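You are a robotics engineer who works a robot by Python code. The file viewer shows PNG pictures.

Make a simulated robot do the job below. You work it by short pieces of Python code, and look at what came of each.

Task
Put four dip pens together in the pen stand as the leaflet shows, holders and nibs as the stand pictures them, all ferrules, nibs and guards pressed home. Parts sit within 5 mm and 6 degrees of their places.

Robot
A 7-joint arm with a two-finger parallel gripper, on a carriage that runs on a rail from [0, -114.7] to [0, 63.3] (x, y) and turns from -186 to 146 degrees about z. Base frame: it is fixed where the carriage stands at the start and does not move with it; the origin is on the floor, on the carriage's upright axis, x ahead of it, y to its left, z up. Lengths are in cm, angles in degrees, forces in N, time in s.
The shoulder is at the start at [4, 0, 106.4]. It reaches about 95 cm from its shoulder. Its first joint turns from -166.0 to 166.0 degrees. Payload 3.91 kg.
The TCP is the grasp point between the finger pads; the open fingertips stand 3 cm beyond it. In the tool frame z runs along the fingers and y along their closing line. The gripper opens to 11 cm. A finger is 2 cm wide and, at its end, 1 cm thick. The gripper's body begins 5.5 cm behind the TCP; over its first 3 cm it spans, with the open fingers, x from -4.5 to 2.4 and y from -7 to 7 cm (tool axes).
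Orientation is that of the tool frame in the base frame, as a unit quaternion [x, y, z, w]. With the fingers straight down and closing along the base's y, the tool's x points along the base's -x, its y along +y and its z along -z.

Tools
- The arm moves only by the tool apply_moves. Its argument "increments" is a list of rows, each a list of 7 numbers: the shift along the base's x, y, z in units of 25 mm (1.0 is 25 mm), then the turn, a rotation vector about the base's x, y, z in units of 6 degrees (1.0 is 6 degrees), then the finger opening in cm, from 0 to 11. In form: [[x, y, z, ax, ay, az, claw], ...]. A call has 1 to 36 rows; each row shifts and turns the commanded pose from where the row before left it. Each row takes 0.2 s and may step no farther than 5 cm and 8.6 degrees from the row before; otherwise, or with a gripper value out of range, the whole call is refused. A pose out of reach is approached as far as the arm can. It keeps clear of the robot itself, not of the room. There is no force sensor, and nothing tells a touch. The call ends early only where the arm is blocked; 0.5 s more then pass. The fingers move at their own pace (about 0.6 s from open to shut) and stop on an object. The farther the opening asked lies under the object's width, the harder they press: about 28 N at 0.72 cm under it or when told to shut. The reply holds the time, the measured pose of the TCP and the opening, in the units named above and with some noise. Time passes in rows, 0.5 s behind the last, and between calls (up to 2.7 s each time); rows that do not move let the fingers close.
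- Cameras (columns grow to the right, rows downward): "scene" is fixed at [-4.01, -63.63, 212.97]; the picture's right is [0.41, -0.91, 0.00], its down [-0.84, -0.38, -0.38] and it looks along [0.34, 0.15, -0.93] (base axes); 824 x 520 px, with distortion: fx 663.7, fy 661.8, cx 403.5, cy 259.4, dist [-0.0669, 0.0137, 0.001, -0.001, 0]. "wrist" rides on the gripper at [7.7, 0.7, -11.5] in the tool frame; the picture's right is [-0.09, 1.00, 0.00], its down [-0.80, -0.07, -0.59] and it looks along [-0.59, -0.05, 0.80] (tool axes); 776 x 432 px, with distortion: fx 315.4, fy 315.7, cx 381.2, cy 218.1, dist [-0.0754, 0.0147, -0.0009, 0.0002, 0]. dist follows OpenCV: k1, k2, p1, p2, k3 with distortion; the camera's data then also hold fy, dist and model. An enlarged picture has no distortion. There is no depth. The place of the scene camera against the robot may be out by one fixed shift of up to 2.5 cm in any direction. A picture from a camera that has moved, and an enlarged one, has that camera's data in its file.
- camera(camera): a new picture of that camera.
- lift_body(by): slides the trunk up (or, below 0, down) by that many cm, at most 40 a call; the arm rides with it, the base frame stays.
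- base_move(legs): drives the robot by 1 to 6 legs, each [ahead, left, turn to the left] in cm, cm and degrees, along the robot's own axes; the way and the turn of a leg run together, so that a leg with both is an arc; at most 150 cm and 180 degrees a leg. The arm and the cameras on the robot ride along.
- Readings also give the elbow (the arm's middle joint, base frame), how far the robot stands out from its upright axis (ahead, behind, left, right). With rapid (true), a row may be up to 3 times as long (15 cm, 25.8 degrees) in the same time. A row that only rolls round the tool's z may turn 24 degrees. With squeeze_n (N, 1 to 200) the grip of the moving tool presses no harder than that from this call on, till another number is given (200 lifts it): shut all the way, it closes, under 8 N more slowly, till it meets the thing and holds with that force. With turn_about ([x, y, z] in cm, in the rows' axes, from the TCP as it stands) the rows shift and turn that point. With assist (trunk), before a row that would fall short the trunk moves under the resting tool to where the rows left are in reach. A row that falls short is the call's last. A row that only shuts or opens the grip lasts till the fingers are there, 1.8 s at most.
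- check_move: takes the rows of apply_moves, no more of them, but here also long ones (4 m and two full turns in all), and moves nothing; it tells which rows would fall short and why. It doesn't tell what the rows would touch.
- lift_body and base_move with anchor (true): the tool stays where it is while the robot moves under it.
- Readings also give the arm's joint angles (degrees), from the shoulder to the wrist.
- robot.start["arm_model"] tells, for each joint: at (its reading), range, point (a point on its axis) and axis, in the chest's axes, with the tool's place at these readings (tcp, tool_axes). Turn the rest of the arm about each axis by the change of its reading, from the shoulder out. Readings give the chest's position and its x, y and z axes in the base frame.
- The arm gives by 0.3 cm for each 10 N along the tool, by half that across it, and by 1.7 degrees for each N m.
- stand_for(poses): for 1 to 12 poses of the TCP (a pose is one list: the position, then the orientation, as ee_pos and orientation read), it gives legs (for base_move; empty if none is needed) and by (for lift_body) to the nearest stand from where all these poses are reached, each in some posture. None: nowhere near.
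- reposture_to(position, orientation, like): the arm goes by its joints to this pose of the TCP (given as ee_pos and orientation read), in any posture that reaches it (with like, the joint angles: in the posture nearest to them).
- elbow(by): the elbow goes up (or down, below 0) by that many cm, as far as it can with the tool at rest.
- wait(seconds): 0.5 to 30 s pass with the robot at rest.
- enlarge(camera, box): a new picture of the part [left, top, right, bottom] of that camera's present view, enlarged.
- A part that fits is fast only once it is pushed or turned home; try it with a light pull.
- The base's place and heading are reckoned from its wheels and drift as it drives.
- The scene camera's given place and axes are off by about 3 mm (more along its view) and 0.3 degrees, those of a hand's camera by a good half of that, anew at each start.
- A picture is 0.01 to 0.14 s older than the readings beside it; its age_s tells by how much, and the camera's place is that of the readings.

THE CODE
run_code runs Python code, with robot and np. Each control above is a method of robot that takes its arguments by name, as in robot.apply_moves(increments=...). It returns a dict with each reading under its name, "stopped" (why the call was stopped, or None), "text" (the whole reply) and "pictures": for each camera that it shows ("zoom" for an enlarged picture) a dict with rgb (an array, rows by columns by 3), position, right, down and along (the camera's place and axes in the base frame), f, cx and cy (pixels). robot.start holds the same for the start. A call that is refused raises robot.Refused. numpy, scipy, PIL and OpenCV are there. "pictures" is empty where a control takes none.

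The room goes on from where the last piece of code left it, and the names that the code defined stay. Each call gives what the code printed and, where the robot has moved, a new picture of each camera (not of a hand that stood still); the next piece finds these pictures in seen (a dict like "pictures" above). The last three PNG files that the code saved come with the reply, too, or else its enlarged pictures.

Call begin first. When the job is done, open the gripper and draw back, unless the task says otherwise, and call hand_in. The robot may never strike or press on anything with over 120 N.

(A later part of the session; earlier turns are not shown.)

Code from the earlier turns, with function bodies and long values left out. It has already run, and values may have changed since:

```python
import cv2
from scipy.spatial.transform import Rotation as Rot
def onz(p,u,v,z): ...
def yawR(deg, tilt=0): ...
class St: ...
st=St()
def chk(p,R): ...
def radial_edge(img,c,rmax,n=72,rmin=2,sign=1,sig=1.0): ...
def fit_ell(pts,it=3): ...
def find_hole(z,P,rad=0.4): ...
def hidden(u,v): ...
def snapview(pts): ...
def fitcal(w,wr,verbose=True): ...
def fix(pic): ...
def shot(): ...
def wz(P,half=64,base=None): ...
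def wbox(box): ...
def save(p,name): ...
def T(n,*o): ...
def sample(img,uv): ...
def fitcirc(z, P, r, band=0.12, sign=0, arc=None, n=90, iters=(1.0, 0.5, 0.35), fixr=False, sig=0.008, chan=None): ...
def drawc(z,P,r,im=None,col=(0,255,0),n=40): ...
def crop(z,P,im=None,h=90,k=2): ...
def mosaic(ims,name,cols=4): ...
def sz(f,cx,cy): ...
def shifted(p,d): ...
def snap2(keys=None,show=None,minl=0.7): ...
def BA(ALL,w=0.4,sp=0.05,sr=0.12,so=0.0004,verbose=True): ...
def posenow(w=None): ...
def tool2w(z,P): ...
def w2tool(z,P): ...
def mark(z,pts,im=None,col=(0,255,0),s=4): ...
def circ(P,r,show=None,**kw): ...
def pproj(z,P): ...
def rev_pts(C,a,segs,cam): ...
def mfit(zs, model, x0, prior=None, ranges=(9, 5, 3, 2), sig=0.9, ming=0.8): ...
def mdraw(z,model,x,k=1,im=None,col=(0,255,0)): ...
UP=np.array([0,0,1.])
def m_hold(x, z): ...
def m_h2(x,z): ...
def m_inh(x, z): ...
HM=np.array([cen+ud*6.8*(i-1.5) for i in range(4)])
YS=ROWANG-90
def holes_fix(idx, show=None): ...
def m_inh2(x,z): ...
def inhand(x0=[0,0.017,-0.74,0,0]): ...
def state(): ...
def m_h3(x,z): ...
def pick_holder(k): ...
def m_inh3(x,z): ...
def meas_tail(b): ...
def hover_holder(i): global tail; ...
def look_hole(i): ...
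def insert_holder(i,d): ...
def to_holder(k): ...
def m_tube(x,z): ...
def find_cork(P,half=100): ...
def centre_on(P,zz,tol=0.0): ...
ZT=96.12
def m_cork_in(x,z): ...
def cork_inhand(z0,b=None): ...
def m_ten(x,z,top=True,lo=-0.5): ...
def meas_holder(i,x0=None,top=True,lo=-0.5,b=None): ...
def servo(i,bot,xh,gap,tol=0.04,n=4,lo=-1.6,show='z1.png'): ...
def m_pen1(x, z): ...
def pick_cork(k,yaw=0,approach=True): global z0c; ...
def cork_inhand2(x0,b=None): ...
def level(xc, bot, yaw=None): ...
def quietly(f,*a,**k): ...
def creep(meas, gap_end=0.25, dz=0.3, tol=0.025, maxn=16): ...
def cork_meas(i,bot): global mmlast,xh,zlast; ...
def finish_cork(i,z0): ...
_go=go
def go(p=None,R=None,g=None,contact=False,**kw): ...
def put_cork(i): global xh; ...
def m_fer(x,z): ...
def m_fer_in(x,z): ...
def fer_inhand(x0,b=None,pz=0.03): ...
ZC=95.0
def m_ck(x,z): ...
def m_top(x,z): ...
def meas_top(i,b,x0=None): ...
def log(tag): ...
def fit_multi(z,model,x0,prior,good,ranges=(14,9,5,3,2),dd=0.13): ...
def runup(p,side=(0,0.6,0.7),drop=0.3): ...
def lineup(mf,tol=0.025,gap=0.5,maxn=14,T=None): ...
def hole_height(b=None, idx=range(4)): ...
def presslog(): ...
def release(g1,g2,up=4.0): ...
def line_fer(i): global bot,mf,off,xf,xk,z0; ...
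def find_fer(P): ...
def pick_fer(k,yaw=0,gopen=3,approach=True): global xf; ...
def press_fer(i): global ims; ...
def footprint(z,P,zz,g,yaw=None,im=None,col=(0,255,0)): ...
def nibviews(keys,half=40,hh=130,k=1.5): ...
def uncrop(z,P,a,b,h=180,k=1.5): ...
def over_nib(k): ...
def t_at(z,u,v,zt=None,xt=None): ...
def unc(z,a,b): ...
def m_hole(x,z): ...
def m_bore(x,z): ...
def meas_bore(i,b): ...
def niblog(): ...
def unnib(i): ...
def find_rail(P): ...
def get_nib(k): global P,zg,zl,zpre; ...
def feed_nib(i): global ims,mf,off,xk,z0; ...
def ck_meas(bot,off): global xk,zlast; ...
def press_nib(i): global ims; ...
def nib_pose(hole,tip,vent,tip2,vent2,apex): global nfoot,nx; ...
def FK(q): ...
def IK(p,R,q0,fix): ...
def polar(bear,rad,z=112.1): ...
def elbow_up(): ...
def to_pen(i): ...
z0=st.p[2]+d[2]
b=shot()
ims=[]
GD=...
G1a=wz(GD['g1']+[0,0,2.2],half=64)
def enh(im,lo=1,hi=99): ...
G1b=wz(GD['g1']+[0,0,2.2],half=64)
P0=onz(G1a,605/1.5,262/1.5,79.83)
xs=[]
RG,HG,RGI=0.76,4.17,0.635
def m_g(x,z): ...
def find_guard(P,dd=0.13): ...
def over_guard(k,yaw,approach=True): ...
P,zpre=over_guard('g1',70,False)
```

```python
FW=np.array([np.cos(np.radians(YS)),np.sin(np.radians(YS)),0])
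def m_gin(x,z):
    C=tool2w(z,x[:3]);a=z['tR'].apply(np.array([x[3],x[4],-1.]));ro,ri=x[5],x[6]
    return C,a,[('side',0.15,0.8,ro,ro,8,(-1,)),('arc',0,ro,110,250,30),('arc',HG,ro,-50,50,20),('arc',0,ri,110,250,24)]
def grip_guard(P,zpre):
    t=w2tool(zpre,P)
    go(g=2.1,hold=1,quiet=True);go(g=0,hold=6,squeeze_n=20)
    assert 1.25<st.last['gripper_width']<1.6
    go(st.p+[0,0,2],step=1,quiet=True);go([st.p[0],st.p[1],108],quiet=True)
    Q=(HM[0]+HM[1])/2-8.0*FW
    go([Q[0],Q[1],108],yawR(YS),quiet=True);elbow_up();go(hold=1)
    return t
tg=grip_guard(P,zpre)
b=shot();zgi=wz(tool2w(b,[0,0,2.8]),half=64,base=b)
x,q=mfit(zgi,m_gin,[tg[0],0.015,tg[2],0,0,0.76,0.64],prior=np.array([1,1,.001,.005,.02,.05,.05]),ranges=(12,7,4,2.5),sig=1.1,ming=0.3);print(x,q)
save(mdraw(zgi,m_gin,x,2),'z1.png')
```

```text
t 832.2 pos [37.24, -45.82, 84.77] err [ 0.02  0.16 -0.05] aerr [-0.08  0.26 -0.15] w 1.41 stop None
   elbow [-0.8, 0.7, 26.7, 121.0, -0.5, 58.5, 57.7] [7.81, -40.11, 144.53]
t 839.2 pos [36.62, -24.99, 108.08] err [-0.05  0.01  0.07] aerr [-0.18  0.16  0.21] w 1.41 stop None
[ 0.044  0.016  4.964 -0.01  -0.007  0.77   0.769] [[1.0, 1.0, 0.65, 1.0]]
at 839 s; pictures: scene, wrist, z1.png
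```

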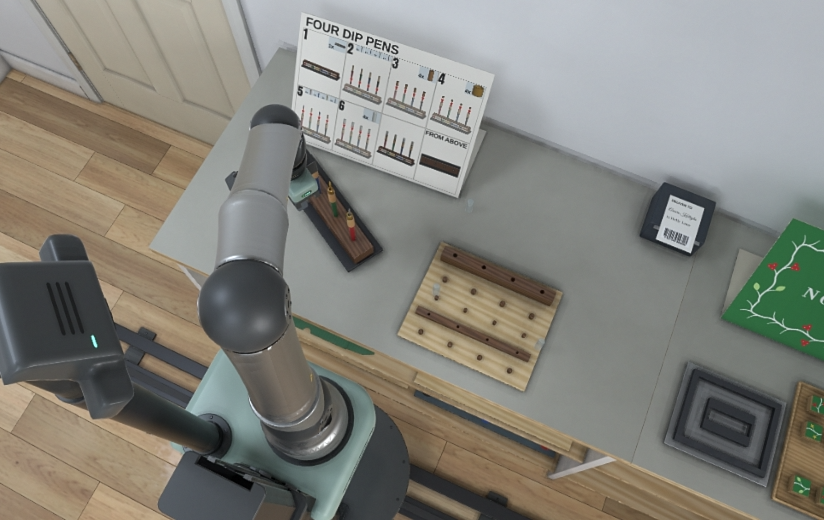

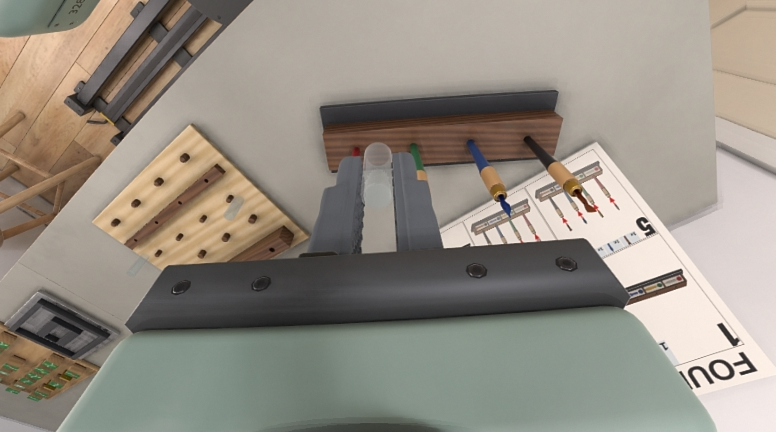

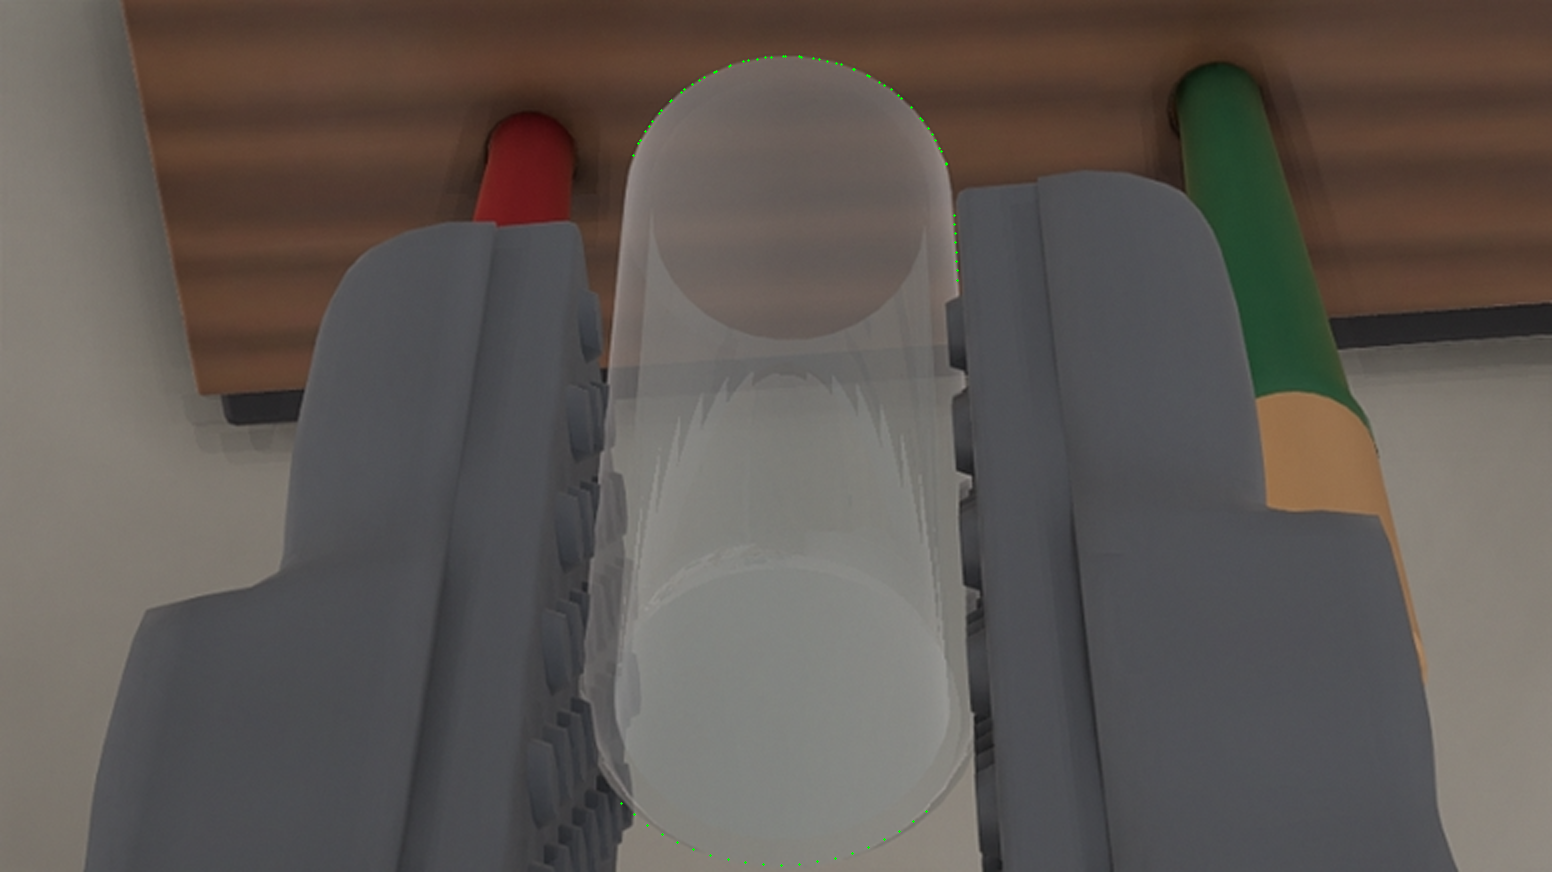

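```python
def m_gin(x,z):
    C=tool2w(z,x[:3]);a=z['tR'].apply(np.array([x[3],x[4],-1.]));ro,ri=x[5],x[6]
    return C,a,[('side',0.1,0.7,ro,ro,8),('arc',0,ro,105,255,30),('arc',x[7],ro,-45,45,20),('arc',0,ri,-65,65,24)]
def guard_inhand(tg,x0=None):
    b=shot();z=wz(tool2w(b,[0,0,2.8]),half=66,base=b);best=None
    for dx in (0,0.08,-0.08):
        x,q=mfit(z,m_gin,[tg[0]+dx,0.015,tg[2],0,0,0.77,0.645,4.2] if x0 is None else x0,prior=np.array([1,1,.001,.003,.01,.02,.02,.1]),ranges=(10,6,4,2.5),sig=1.1,ming=0.3)
        if best is None or sum(q[0])>best[0]: best=(sum(q[0]),x,q)
    print(' guard in hand',best[1],best[2]);return best[1],z
xg,zgi=guard_inhand(tg);save(mdraw(zgi,m_gin,xg),'z1.png')
ZF=96.01
def m_ring(x,z):
    return x[:3],UP,[('arc',0,0.48,100,260,24),('arc',0,0.6,50,90,8),('arc',0,0.6,-90,-50,8),('arc',-0.975,0.6,120,240,20),('arc',0,0.6,120,240,16)]
def meas_ring(i,b):
    P=np.array([*HM[i][:2],ZT]);z=wz(P-[0,0,1.2],half=56,base=b)
    xc,qc=fit_multi(z,m_ck,[P[0],P[1],ZC],np.array([1,1,.001]),0.8)
    best=None
    for dx,dy in [(0,0),(.04,0),(-.04,0),(0,.04),(0,-.04)]:
        xt,qt=mfit(z,m_ring,[xc[0]+dx,xc[1]+dy,ZF],prior=np.array([1,1,.001]),ranges=(4,3,2))
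        if best is None or sum(qt[0])>best[0]: best=(sum(qt[0]),xt,qt)
    _,xt,qt=best
    print(' ring',xt,qt,'cork',xc,qc,'off',xt[:3]-xc)
    save(mdraw(z,m_ck,xc,2,im=mdraw(z,m_ring,xt,2),col=(255,0,255)),'z2.png');return xt,xc,z
def over_pen(i):
    global gfoot
    gfoot=xg[:3].copy()
    p=np.array([*HM[i][:2],ZF+5.2])-yawR(YS).apply(gfoot)
    go([p[0],p[1],108],yawR(YS),quiet=True);elbow_up()
    go(p+[0,0,0.5],step=1,quiet=True);go(p,step=0.25,hold=1)
over_pen(0);b=shot();xt,xk,z=meas_ring(0,b);print(xt-tool2w(b,gfoot))
```

```text
guard in hand [ 0.045  0.016  4.964  0.001 -0.006  0.767  0.657  4.23 ] [[1.0, 1.0, 0.9, 1.0]]
   elbow [5.3, 4.4, 20.6, 117.0, -2.0, 59.1, 46.2] [10.35, -41.03, 144.11]
t 842.4 pos [41.94, -31.88, 106.19] err [0.05 0.13 0.02] aerr [-0.14  0.25  0.29] w 1.41 stop None
 ring [ 41.797 -31.888  96.01 ] [[0.88, 1.0, 1.0, 0.85, 1.0]] cork [ 41.794 -31.889  95.   ] [1.0, 0.95, 1.0] off [0.003 0.001 1.01 ]
[-0.076  0.018 -5.209]
at 842 s; pictures: scene, wrist, z1.png, z2.png
```

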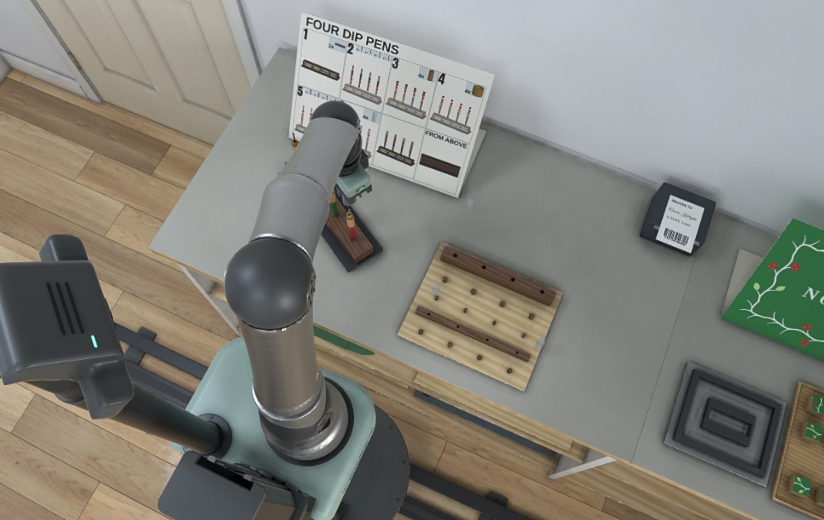

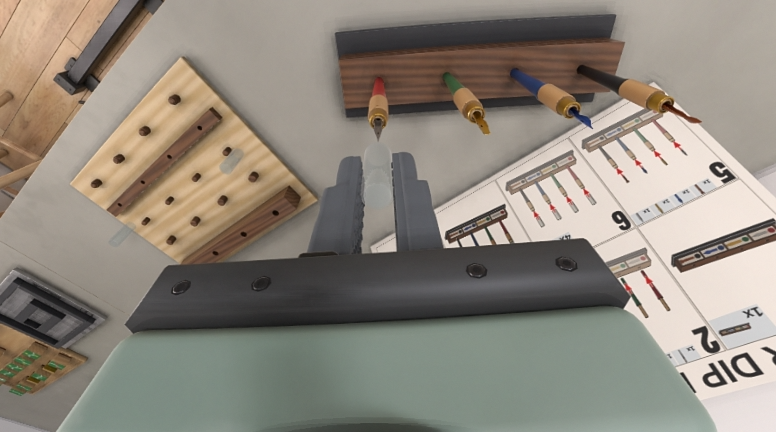

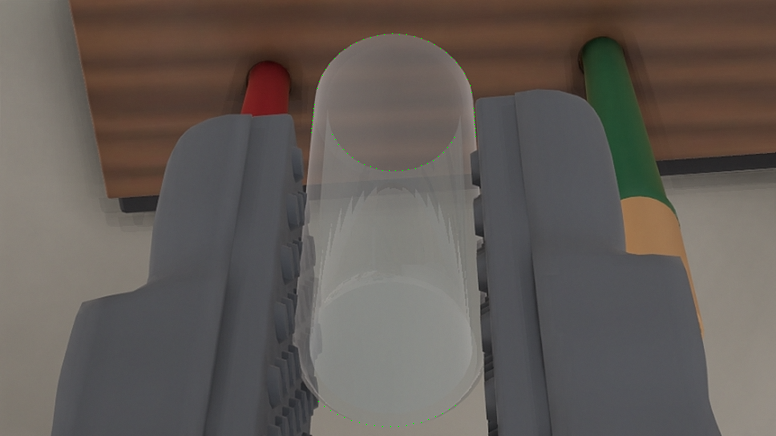

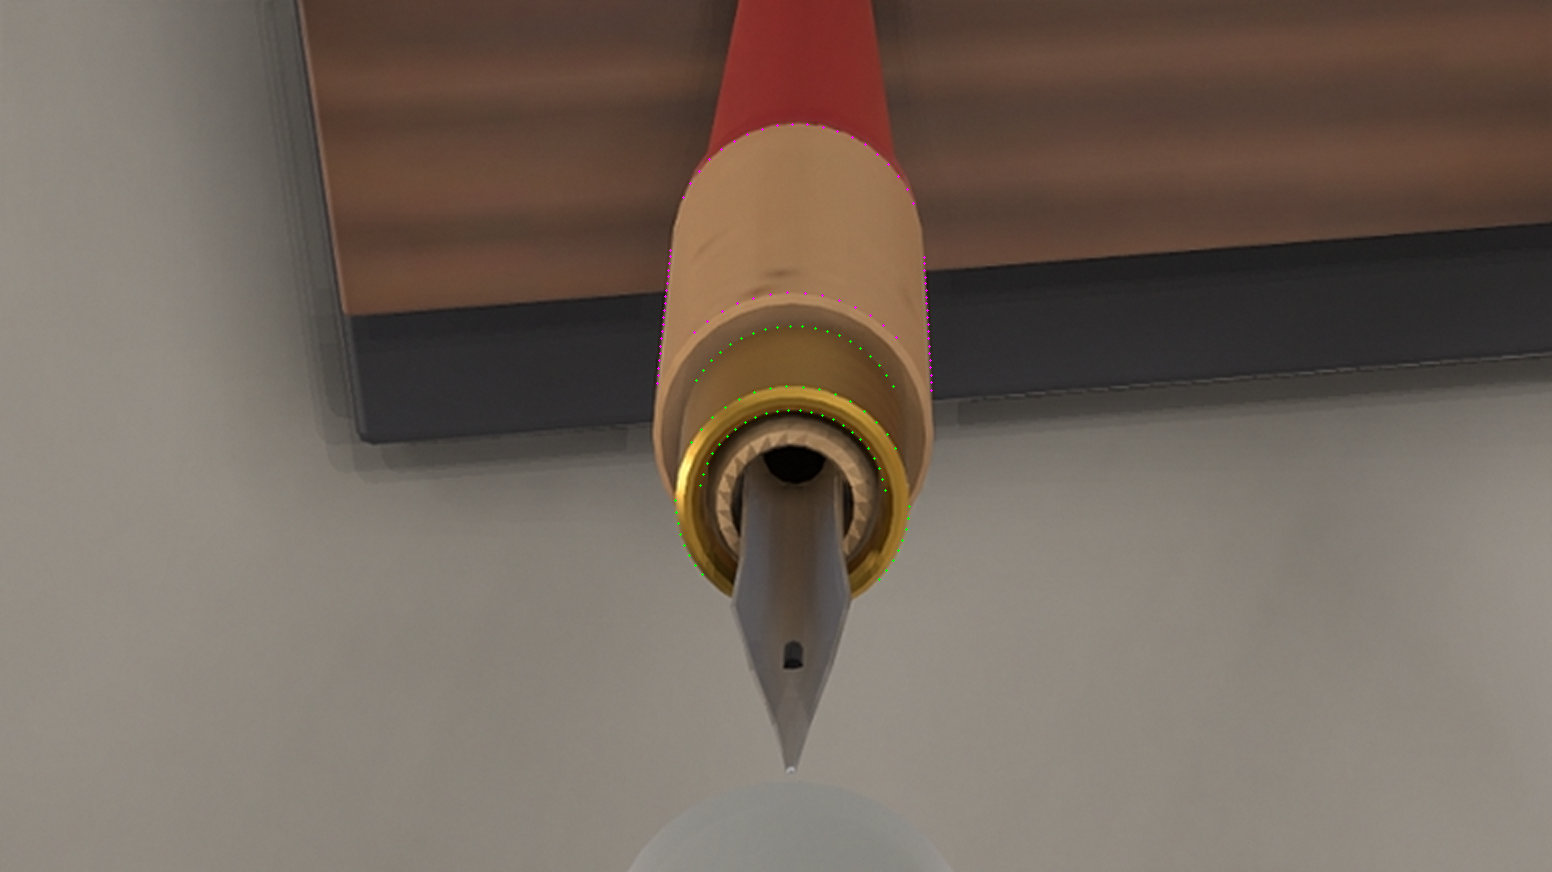

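```python
import inspect
def glineup(mf,tol=0.03,gap=3.3,maxn=12):
    d=mf();T=[st.p+d];Z=[st.p[2]+d[2]]
    for k in range(maxn):
        c=np.mean(T[-6:],0);z0=np.mean(Z[-8:])
        runup([c[0],c[1],z0+gap]);d=mf();Z.append(st.p[2]+d[2])
        if k==0: T=[]
        T.append(st.p+d);print('  try',k,d.round(3))
        if np.hypot(*d[:2])<tol: return np.mean(Z[-8:])
    raise RuntimeError('not lined up')
off=xt[:3]-xk[:3]; print(off,gfoot)
mf=ck_meas(gfoot,off)
z0=glineup(mf)
print('z0',z0,st.p)
ims=[crop(zlast,xk+[0,0,1.5],None,240,1.2)]
for gap in (2.2,1.2,0.3):
    _go([st.p[0],st.p[1],z0+gap],step=0.15,hold=1,quiet=True)
    d=mf();print(gap,d.round(3))
    ims.append(crop(zlast,xk+[0,0,1.0],None,240,1.2))
    if np.hypot(*d[:2])>0.12: break
mosaic(ims,'z1.png',2)
```

```text
[0.003 0.001 1.01 ] [0.045 0.016 4.964]
  try 0 [ 0.035 -0.014 -3.349]
  try 1 [ 0.032  0.05  -3.289]
  try 2 [-0.019 -0.001 -3.307]
z0 100.94388429519546 [ 41.868 -31.97  104.246]
2.2 [ 0.008  0.032 -2.19 ]
1.2 [ 0.021  0.009 -1.294]
0.3 [-0.064  0.014 -0.279]
at 856 s; pictures: scene, wrist, z1.png
```

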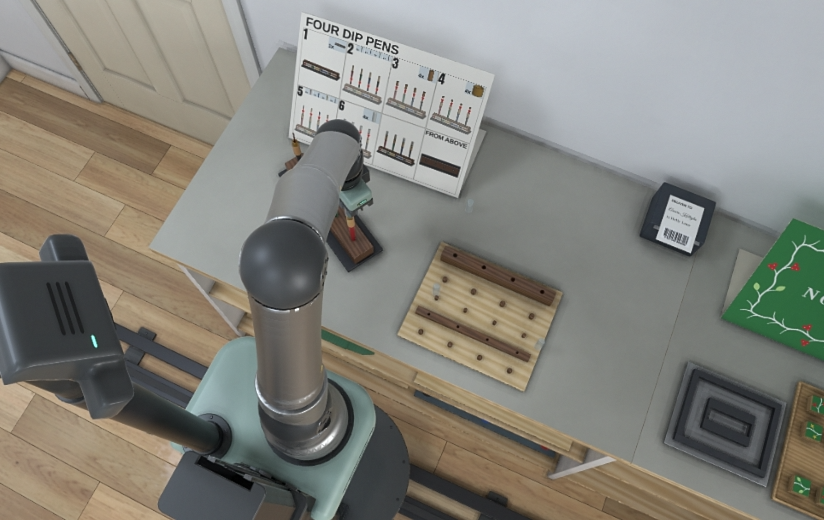

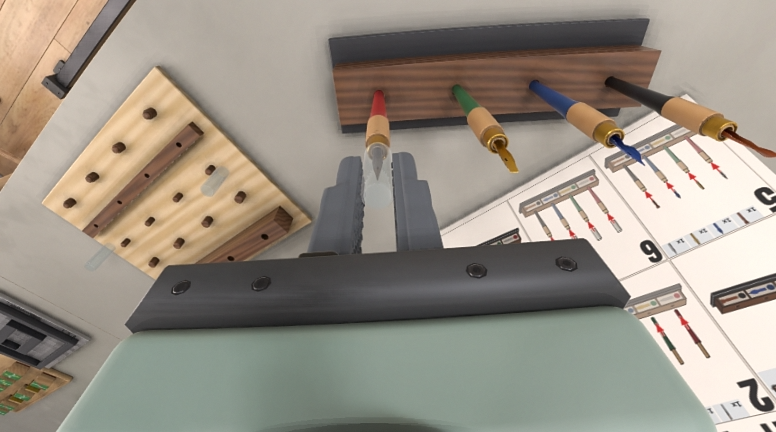

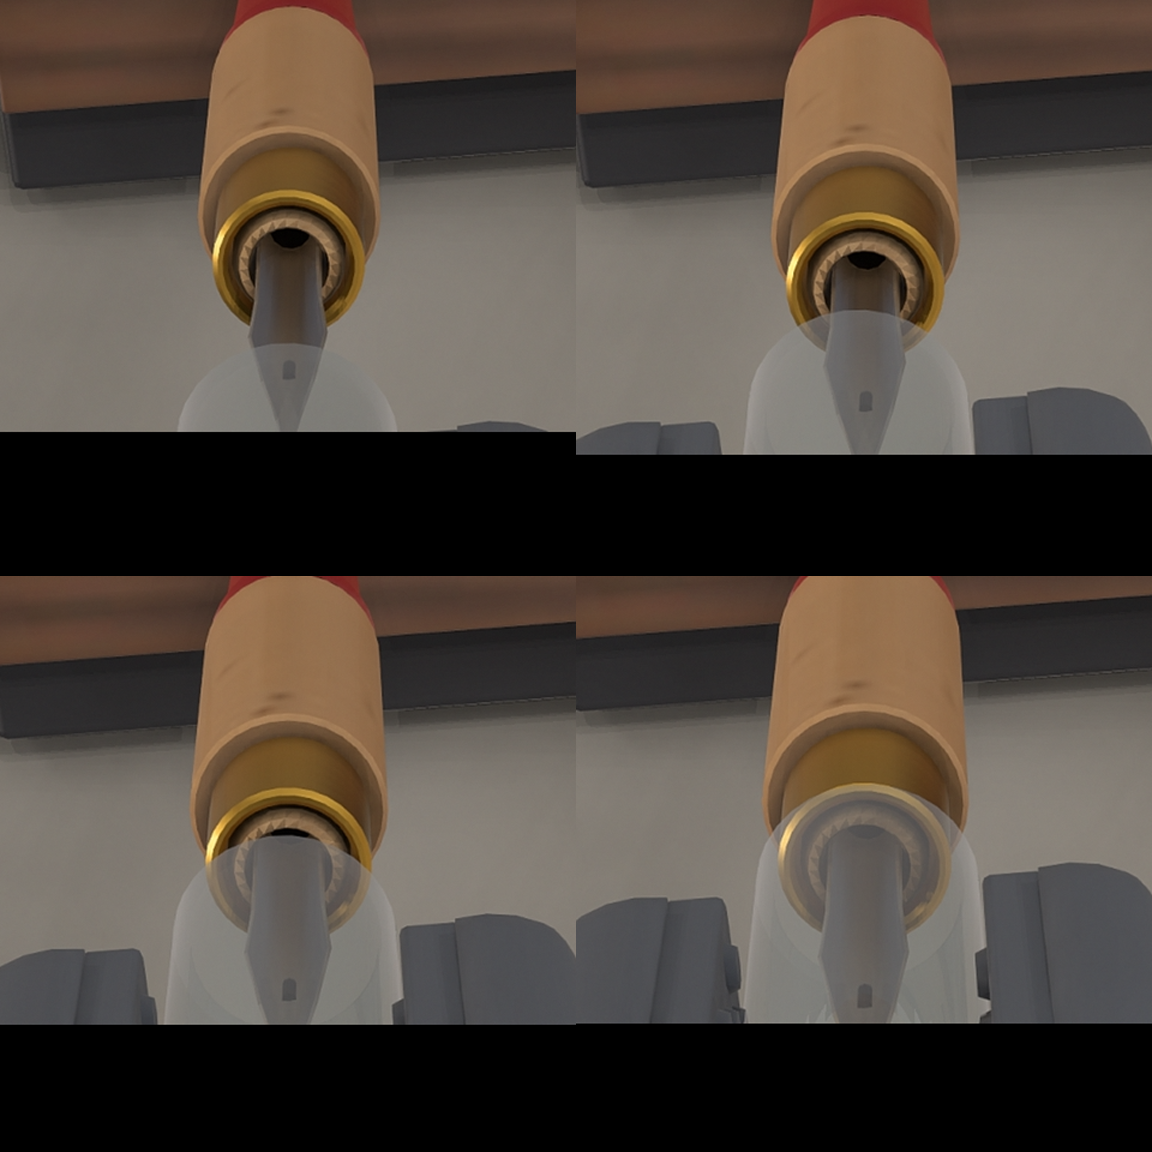

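```python
for k in range(4):
    d=mf();print(d.round(3),xk.round(3))
save(mdraw(zlast,m_gin,xg,2,im=mdraw(zlast,m_ck,xk,2),col=(255,0,255)),'z1.png')
```

```text
[-0.064  0.014 -0.279] [ 41.816 -31.902  95.   ]
[-0.064  0.014 -0.279] [ 41.816 -31.902  95.   ]
[-0.064  0.014 -0.279] [ 41.816 -31.902  95.   ]
[-0.064  0.014 -0.279] [ 41.816 -31.901  95.   ]
at 856 s; pictures: z1.png
```

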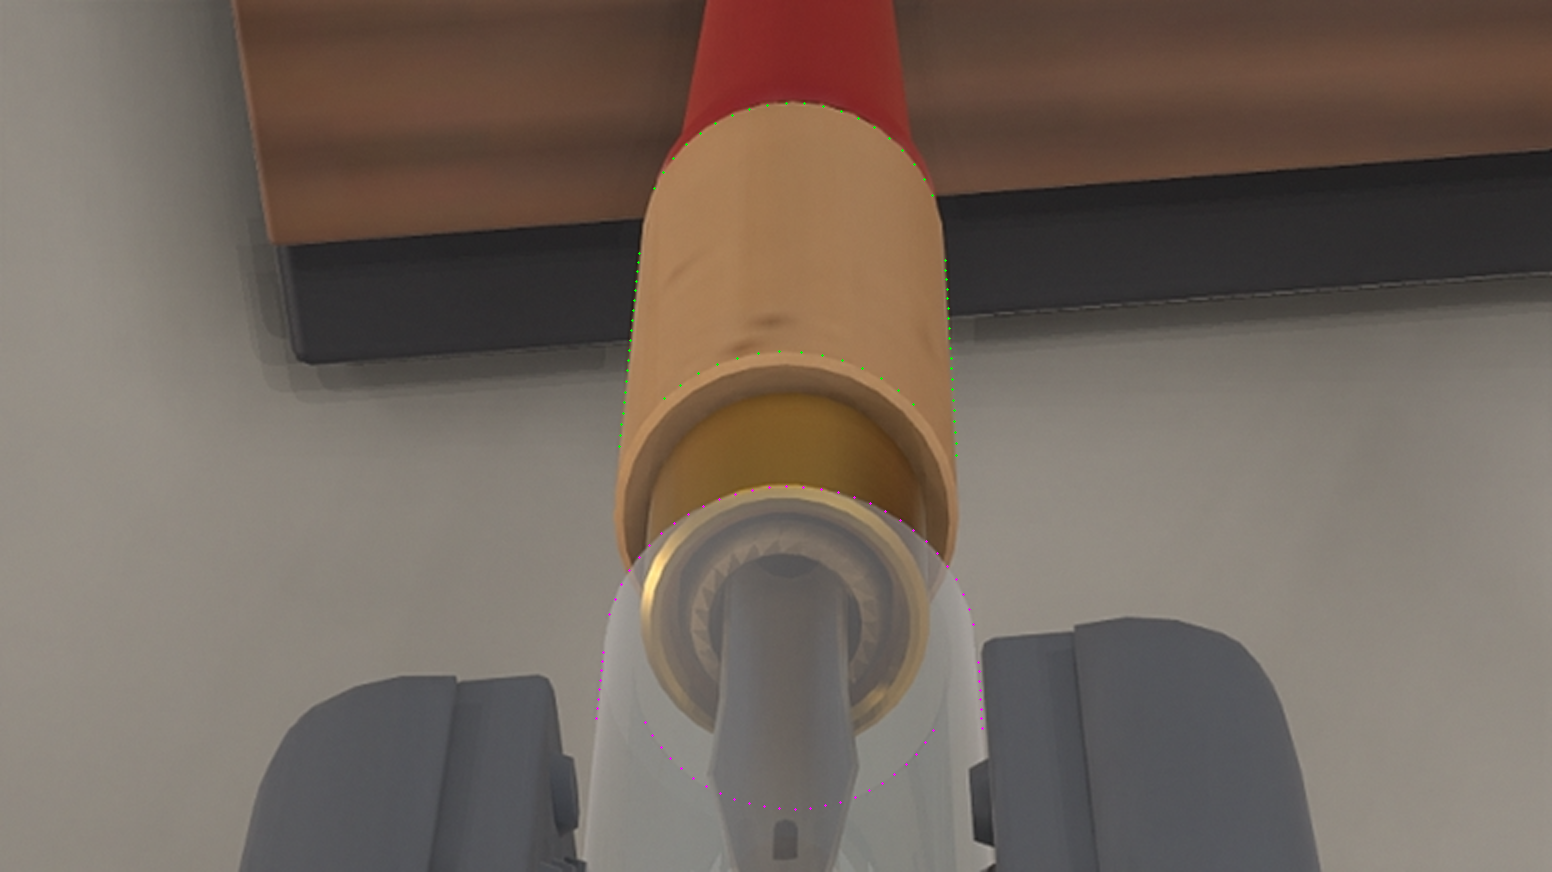

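```python
def gfine(mf,tol=0.03,gap=0.25,maxn=10):
    d=mf();T=[st.p+d];Z=[st.p[2]+d[2]]
    if np.hypot(*d[:2])<tol: return Z[0]
    for k in range(maxn):
        c=np.mean(T[-5:],0);z0=np.mean(Z[-8:])
        assert np.hypot(*(c-st.p)[:2])<0.2
        runup([c[0],c[1],z0+gap],side=(0,0.15,0.7));d=mf();Z.append(st.p[2]+d[2])
        T.append(st.p+d);print('  try',k,d.round(3))
        if np.hypot(*d[:2])<tol: return np.mean(Z[-8:])
    raise RuntimeError('not lined up')
z0=gfine(mf);print(z0,st.p)
save(mdraw(zlast,m_gin,xg,2,im=mdraw(zlast,m_ck,xk,2),col=(255,0,255)),'z1.png')
```

```text
try 0 [ 0.076 -0.025 -0.266]
  try 1 [ 0.035  0.002 -0.229]
  try 2 [-0.006  0.017 -0.232]
100.96880811829283 [ 41.853 -31.968 101.214]
at 864 s; pictures: scene, wrist, z1.png
```

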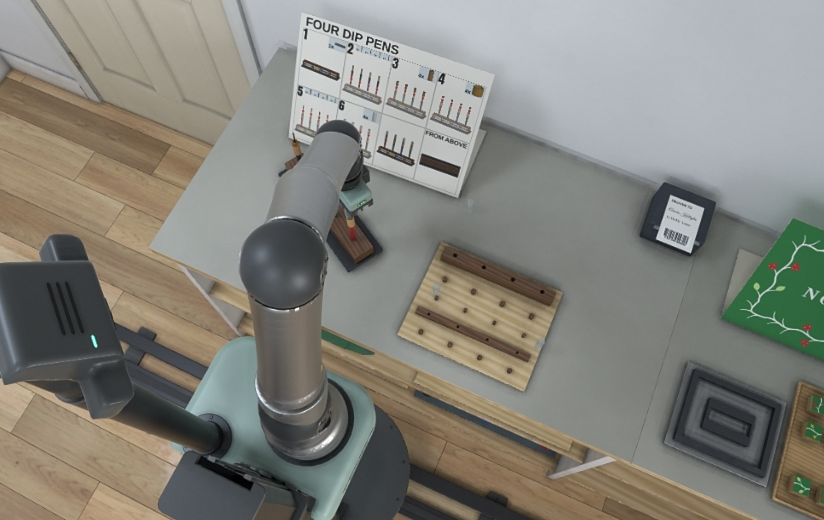

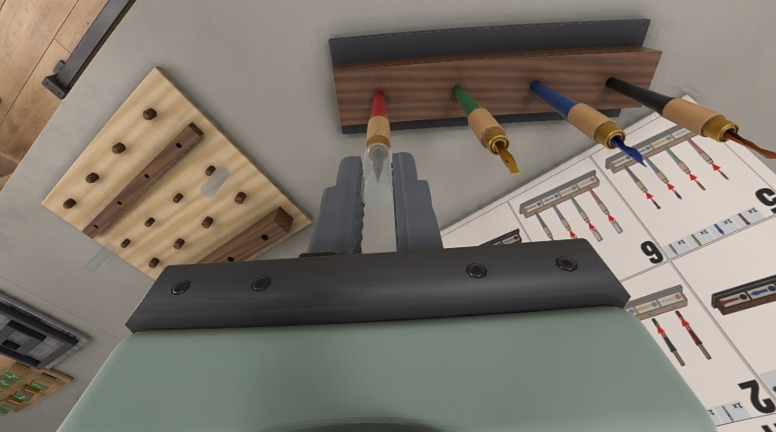

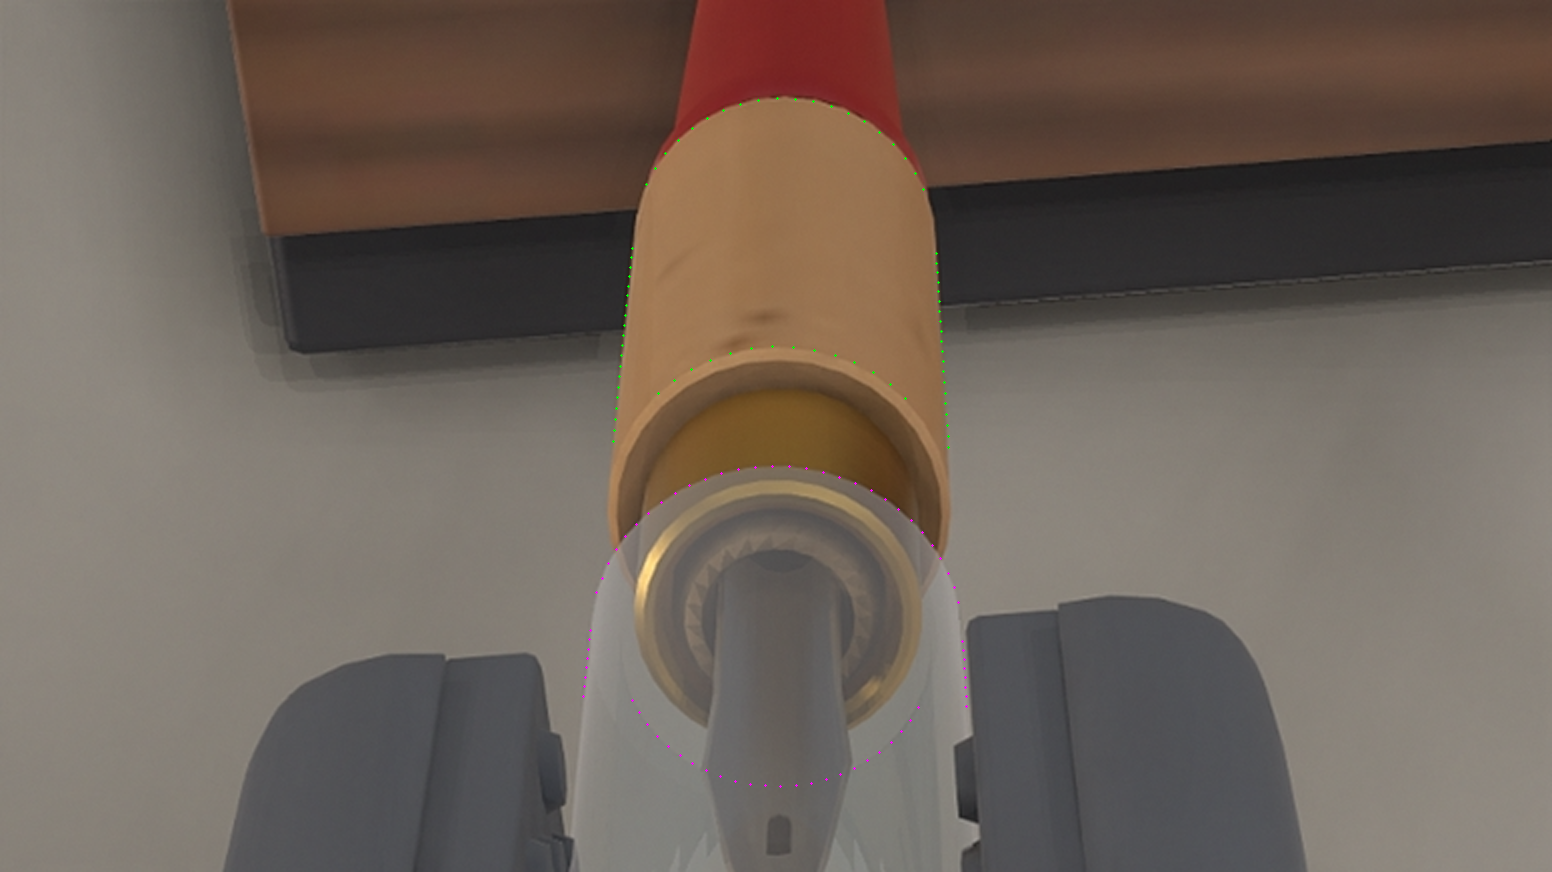

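```python
def glog():
    b=shot();h=hole_height(b);z=wz(tool2w(b,[0,0,4.6]),half=50,base=b)
    ims.append(crop(z,tool2w(b,[0,0,4.6]),None,190,1.3))
    lag=h-st.p[2]
    print('cmd depth %.2f  meas lag %.2f  seen lag %.2f  w %.2f'%(z0-st.p[2],st.last['ee_pos'][2]-st.p[2],lag,st.last['gripper_width']))
    return st.last['ee_pos'][2]-st.p[2]
ims=[];glog()
for dep in (0.3,0.6):
    _go([st.p[0],st.p[1],z0-dep],step=0.15,hold=1,quiet=True);lag=glog()
    if lag>0.2: break
mosaic(ims,'z1.png',3)
```

```text
cmd depth -0.25  meas lag -0.01  seen lag -0.03  w 1.41
cmd depth 0.30  meas lag 0.22  seen lag 0.20  w 1.41
at 865 s; pictures: scene, wrist, z1.png
```

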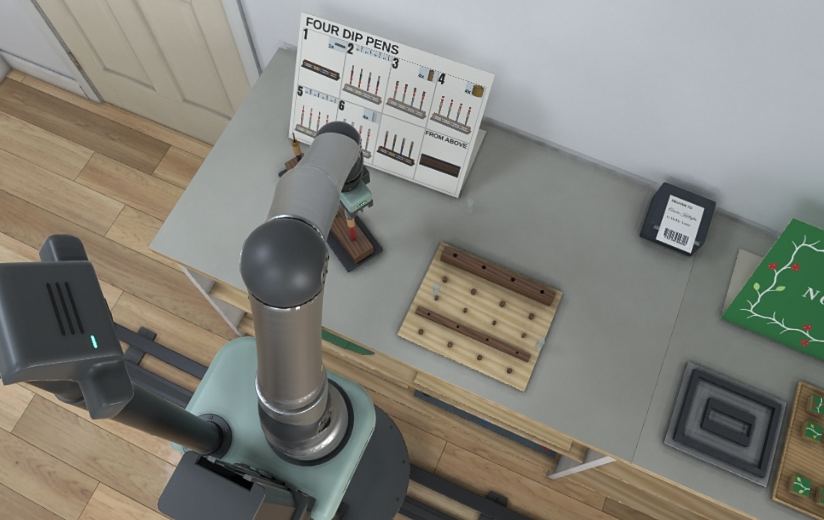

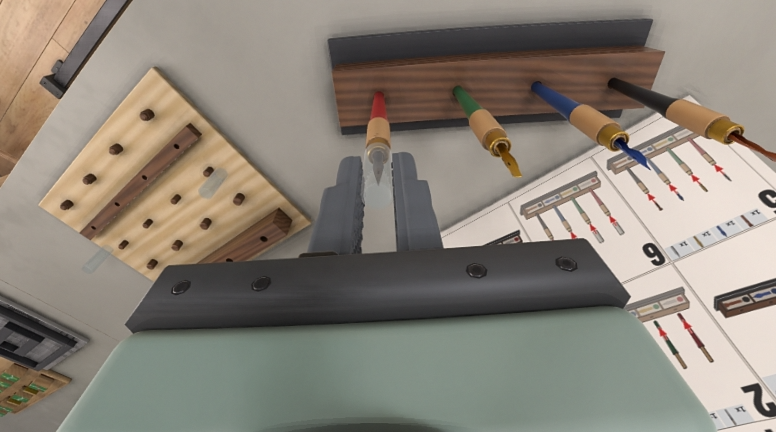

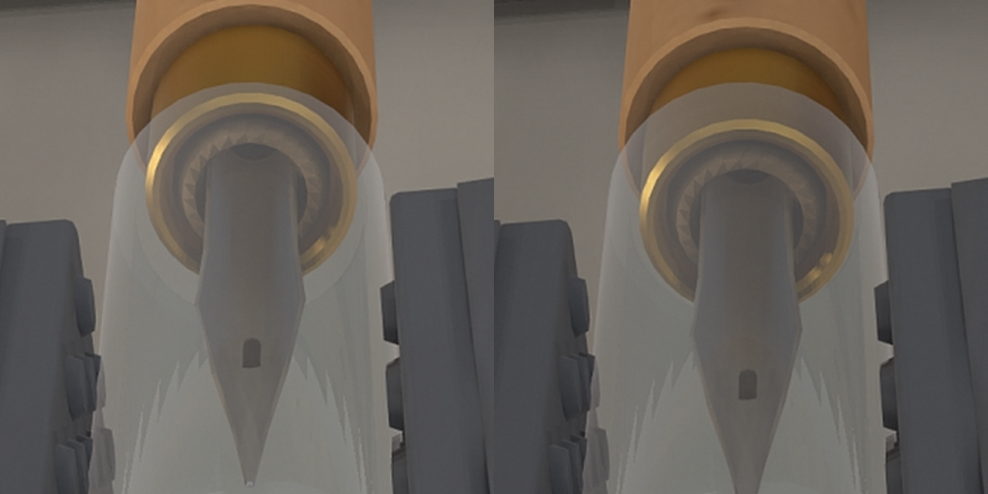

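```python
b=shot();z=wz(tool2w(b,[0,0,4.6]),half=44,base=b)
d=mf();print(d,xk)
xg2,q=mfit(z,m_gin,xg,prior=np.array([1,1,.001,.003,.01,.02,.02,.1]),ranges=(4,2.5),sig=1.1,ming=0.3);print(xg2,q)
im=crop(z,tool2w(b,[0,0,4.7]),enh(z['rgb']),230,2.2)
from PIL import Image
Image.fromarray(im).save('z1.png')
print(st.p,st.last['ee_pos'], (Rot.from_quat(st.last['orientation'])*st.R.inv()).as_rotvec(degrees=True))
```

```text
[-0.027  0.031  0.184] [ 41.813 -31.903  95.   ]
[ 0.036  0.021  4.964  0.001 -0.002  0.773  0.634  4.23 ] [[1.0, 0.77, 0.0, 0.46]]
[ 41.853 -31.968 100.669] [41.9, -31.95, 100.89] [-0.192  0.018  0.383]
at 865 s; pictures: z1.png
```

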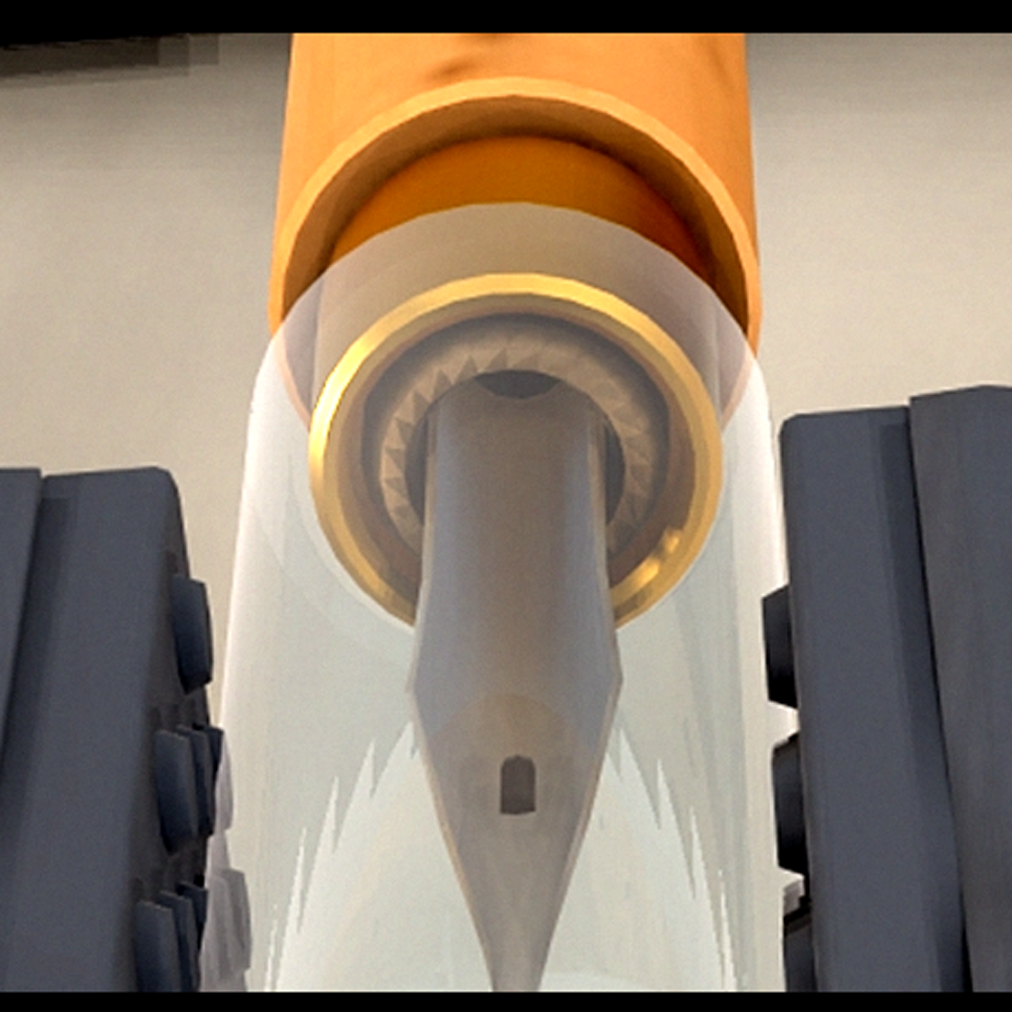

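```python
ims=[];glog()
_go([st.p[0],st.p[1],z0-0.5],step=0.1,hold=1,quiet=True);lag=glog()
print(mf())
mosaic(ims,'z1.png',3)
```

```text
cmd depth 0.30  meas lag 0.22  seen lag 0.20  w 1.41
cmd depth 0.50  meas lag 0.40  seen lag 0.39  w 1.41
[-0.015  0.016  0.285]
at 866 s; pictures: scene, wrist, z1.png
```

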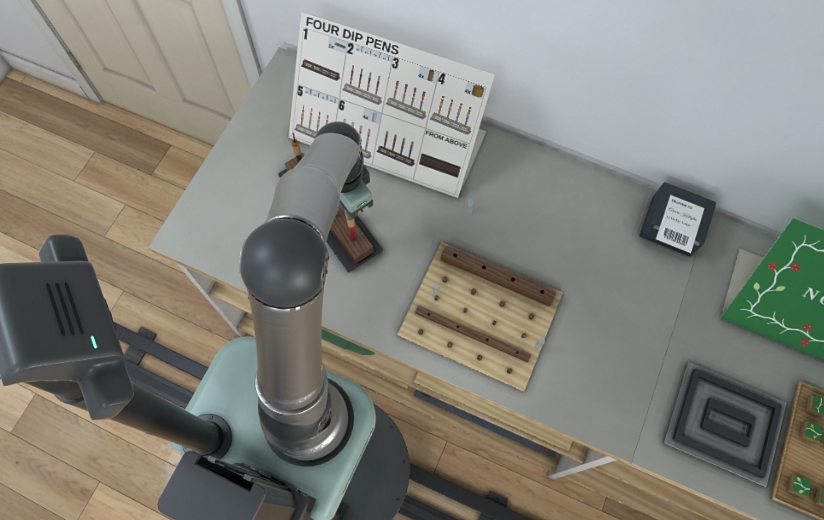

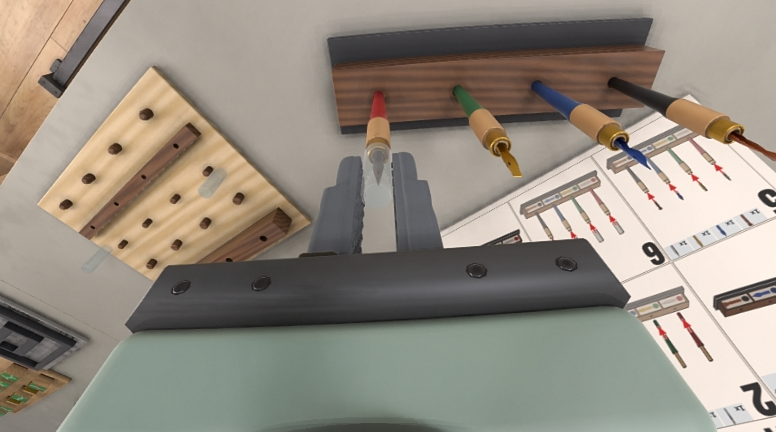

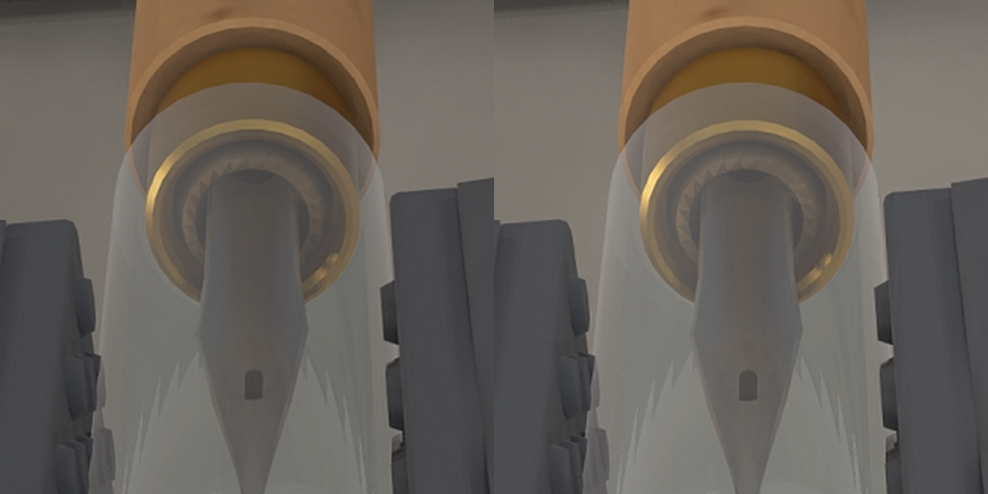

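```python
_go([st.p[0],st.p[1],z0+0.4],step=0.15,hold=1,quiet=True)
cam=np.array([7.7,0.7,-11.5])
def slide_ray(p,dz):
    v=p-cam;return p+v/v[2]*dz
gfoot=slide_ray(xg[:3].copy(),-0.1);print(gfoot)
mf=ck_meas(gfoot,off)
z0=gfine(mf,tol=0.022);print(z0,st.p)
ims=[];glog()
for dep in (0.25,0.55):
    _go([st.p[0],st.p[1],z0-dep],step=0.12,hold=1,quiet=True);lag=glog()
    if lag>0.17: break
mosaic(ims,'z1.png',3)
```

```text
[0.092 0.02  4.864]
100.96702420463411 [ 41.853 -31.968 101.369]
cmd depth -0.40  meas lag -0.17  seen lag -0.11  w 1.41
cmd depth 0.25  meas lag 0.19  seen lag 0.16  w 1.41
at 869 s; pictures: scene, wrist, z1.png
```

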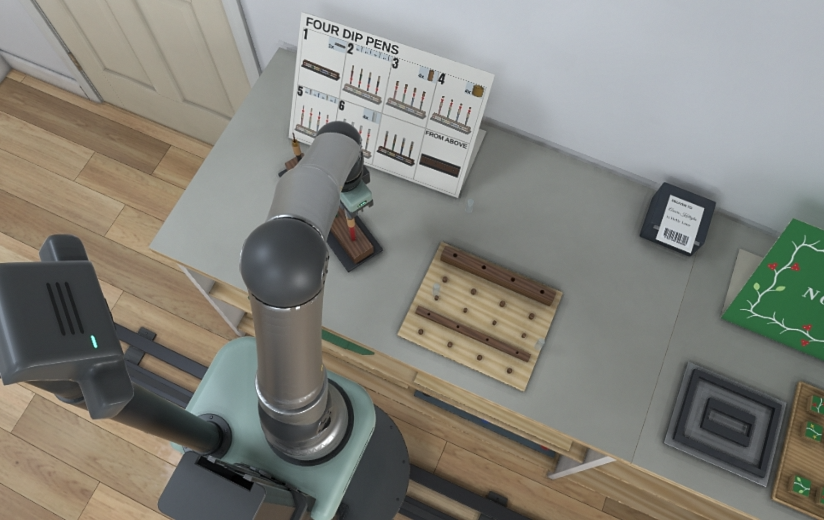

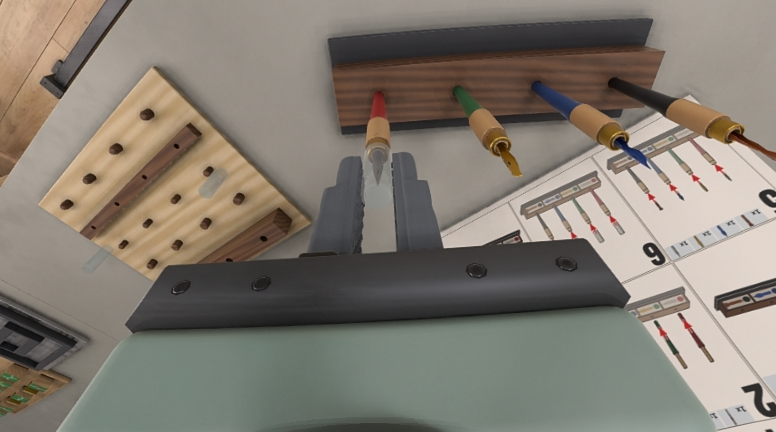

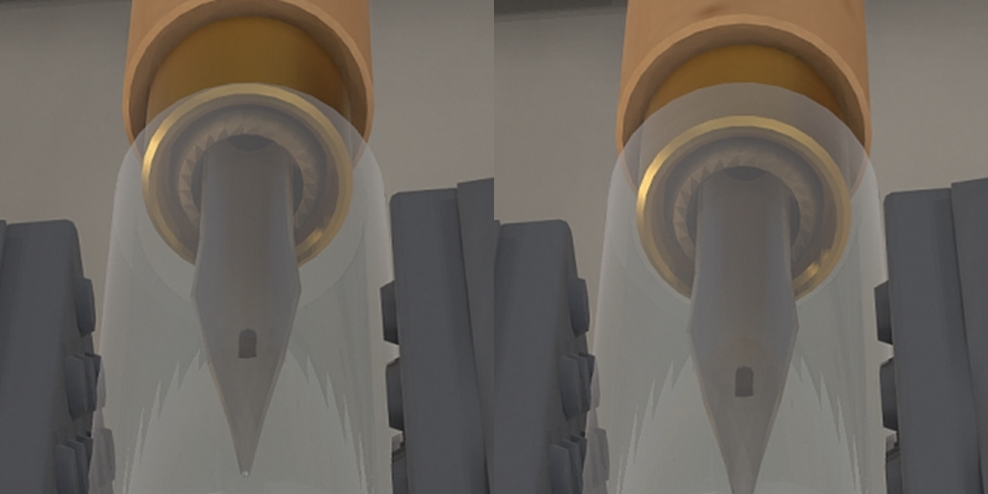

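```python
def gfine(mf,c0=None,z00=None,tol=0.03,gap=0.25,maxn=12):
    T=[];Z=[]
    if c0 is None:
        d=mf();T=[st.p+d];Z=[st.p[2]+d[2]]
        if np.hypot(*d[:2])<tol: return Z[0]
    for k in range(maxn):
        c=np.mean(T[-5:],0) if T else c0;z0=np.mean(Z[-8:]) if Z else z00
        assert np.hypot(*(c-st.p)[:2])<0.2
        runup([c[0],c[1],z0+gap],side=(0,0.15,0.7));d=mf();Z.append(st.p[2]+d[2])
        T.append(st.p+d);print('  try',k,d.round(3))
        if np.hypot(*d[:2])<tol: return np.mean(Z[-8:])
    raise RuntimeError('not lined up')
_go([st.p[0],st.p[1],z0+0.6],step=0.15,hold=1,quiet=True)
z0=gfine(mf,c0=st.p+0.047*FW,z00=100.87,tol=0.02);print(z0,st.p)
ims=[];glog()
for dep in (0.2,0.5):
    _go([st.p[0],st.p[1],z0-dep],step=0.12,hold=1,quiet=True);lag=glog()
    if lag>0.15: break
mosaic(ims,'z1.png',3)
```

```text
  try 0 [-0.057  0.027 -0.235]
  try 1 [ 0.047 -0.067 -0.236]
  try 2 [ 0.044  0.011 -0.168]
  try 3 [ 0.049  0.062 -0.197]
  try 4 [ 0.018 -0.013 -0.181]
  try 5 [ 0.04   0.027 -0.231]
  try 6 [-0.006 -0.01  -0.249]
100.95018988684974 [ 41.91  -31.979 101.2  ]
cmd depth -0.25  meas lag -0.14  seen lag -0.20  w 1.41
cmd depth 0.20  meas lag -0.16  seen lag -0.21  w 1.41
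cmd depth 0.50  meas lag -0.15  seen lag -0.17  w 1.41
at 891 s; pictures: scene, wrist, z1.png
```

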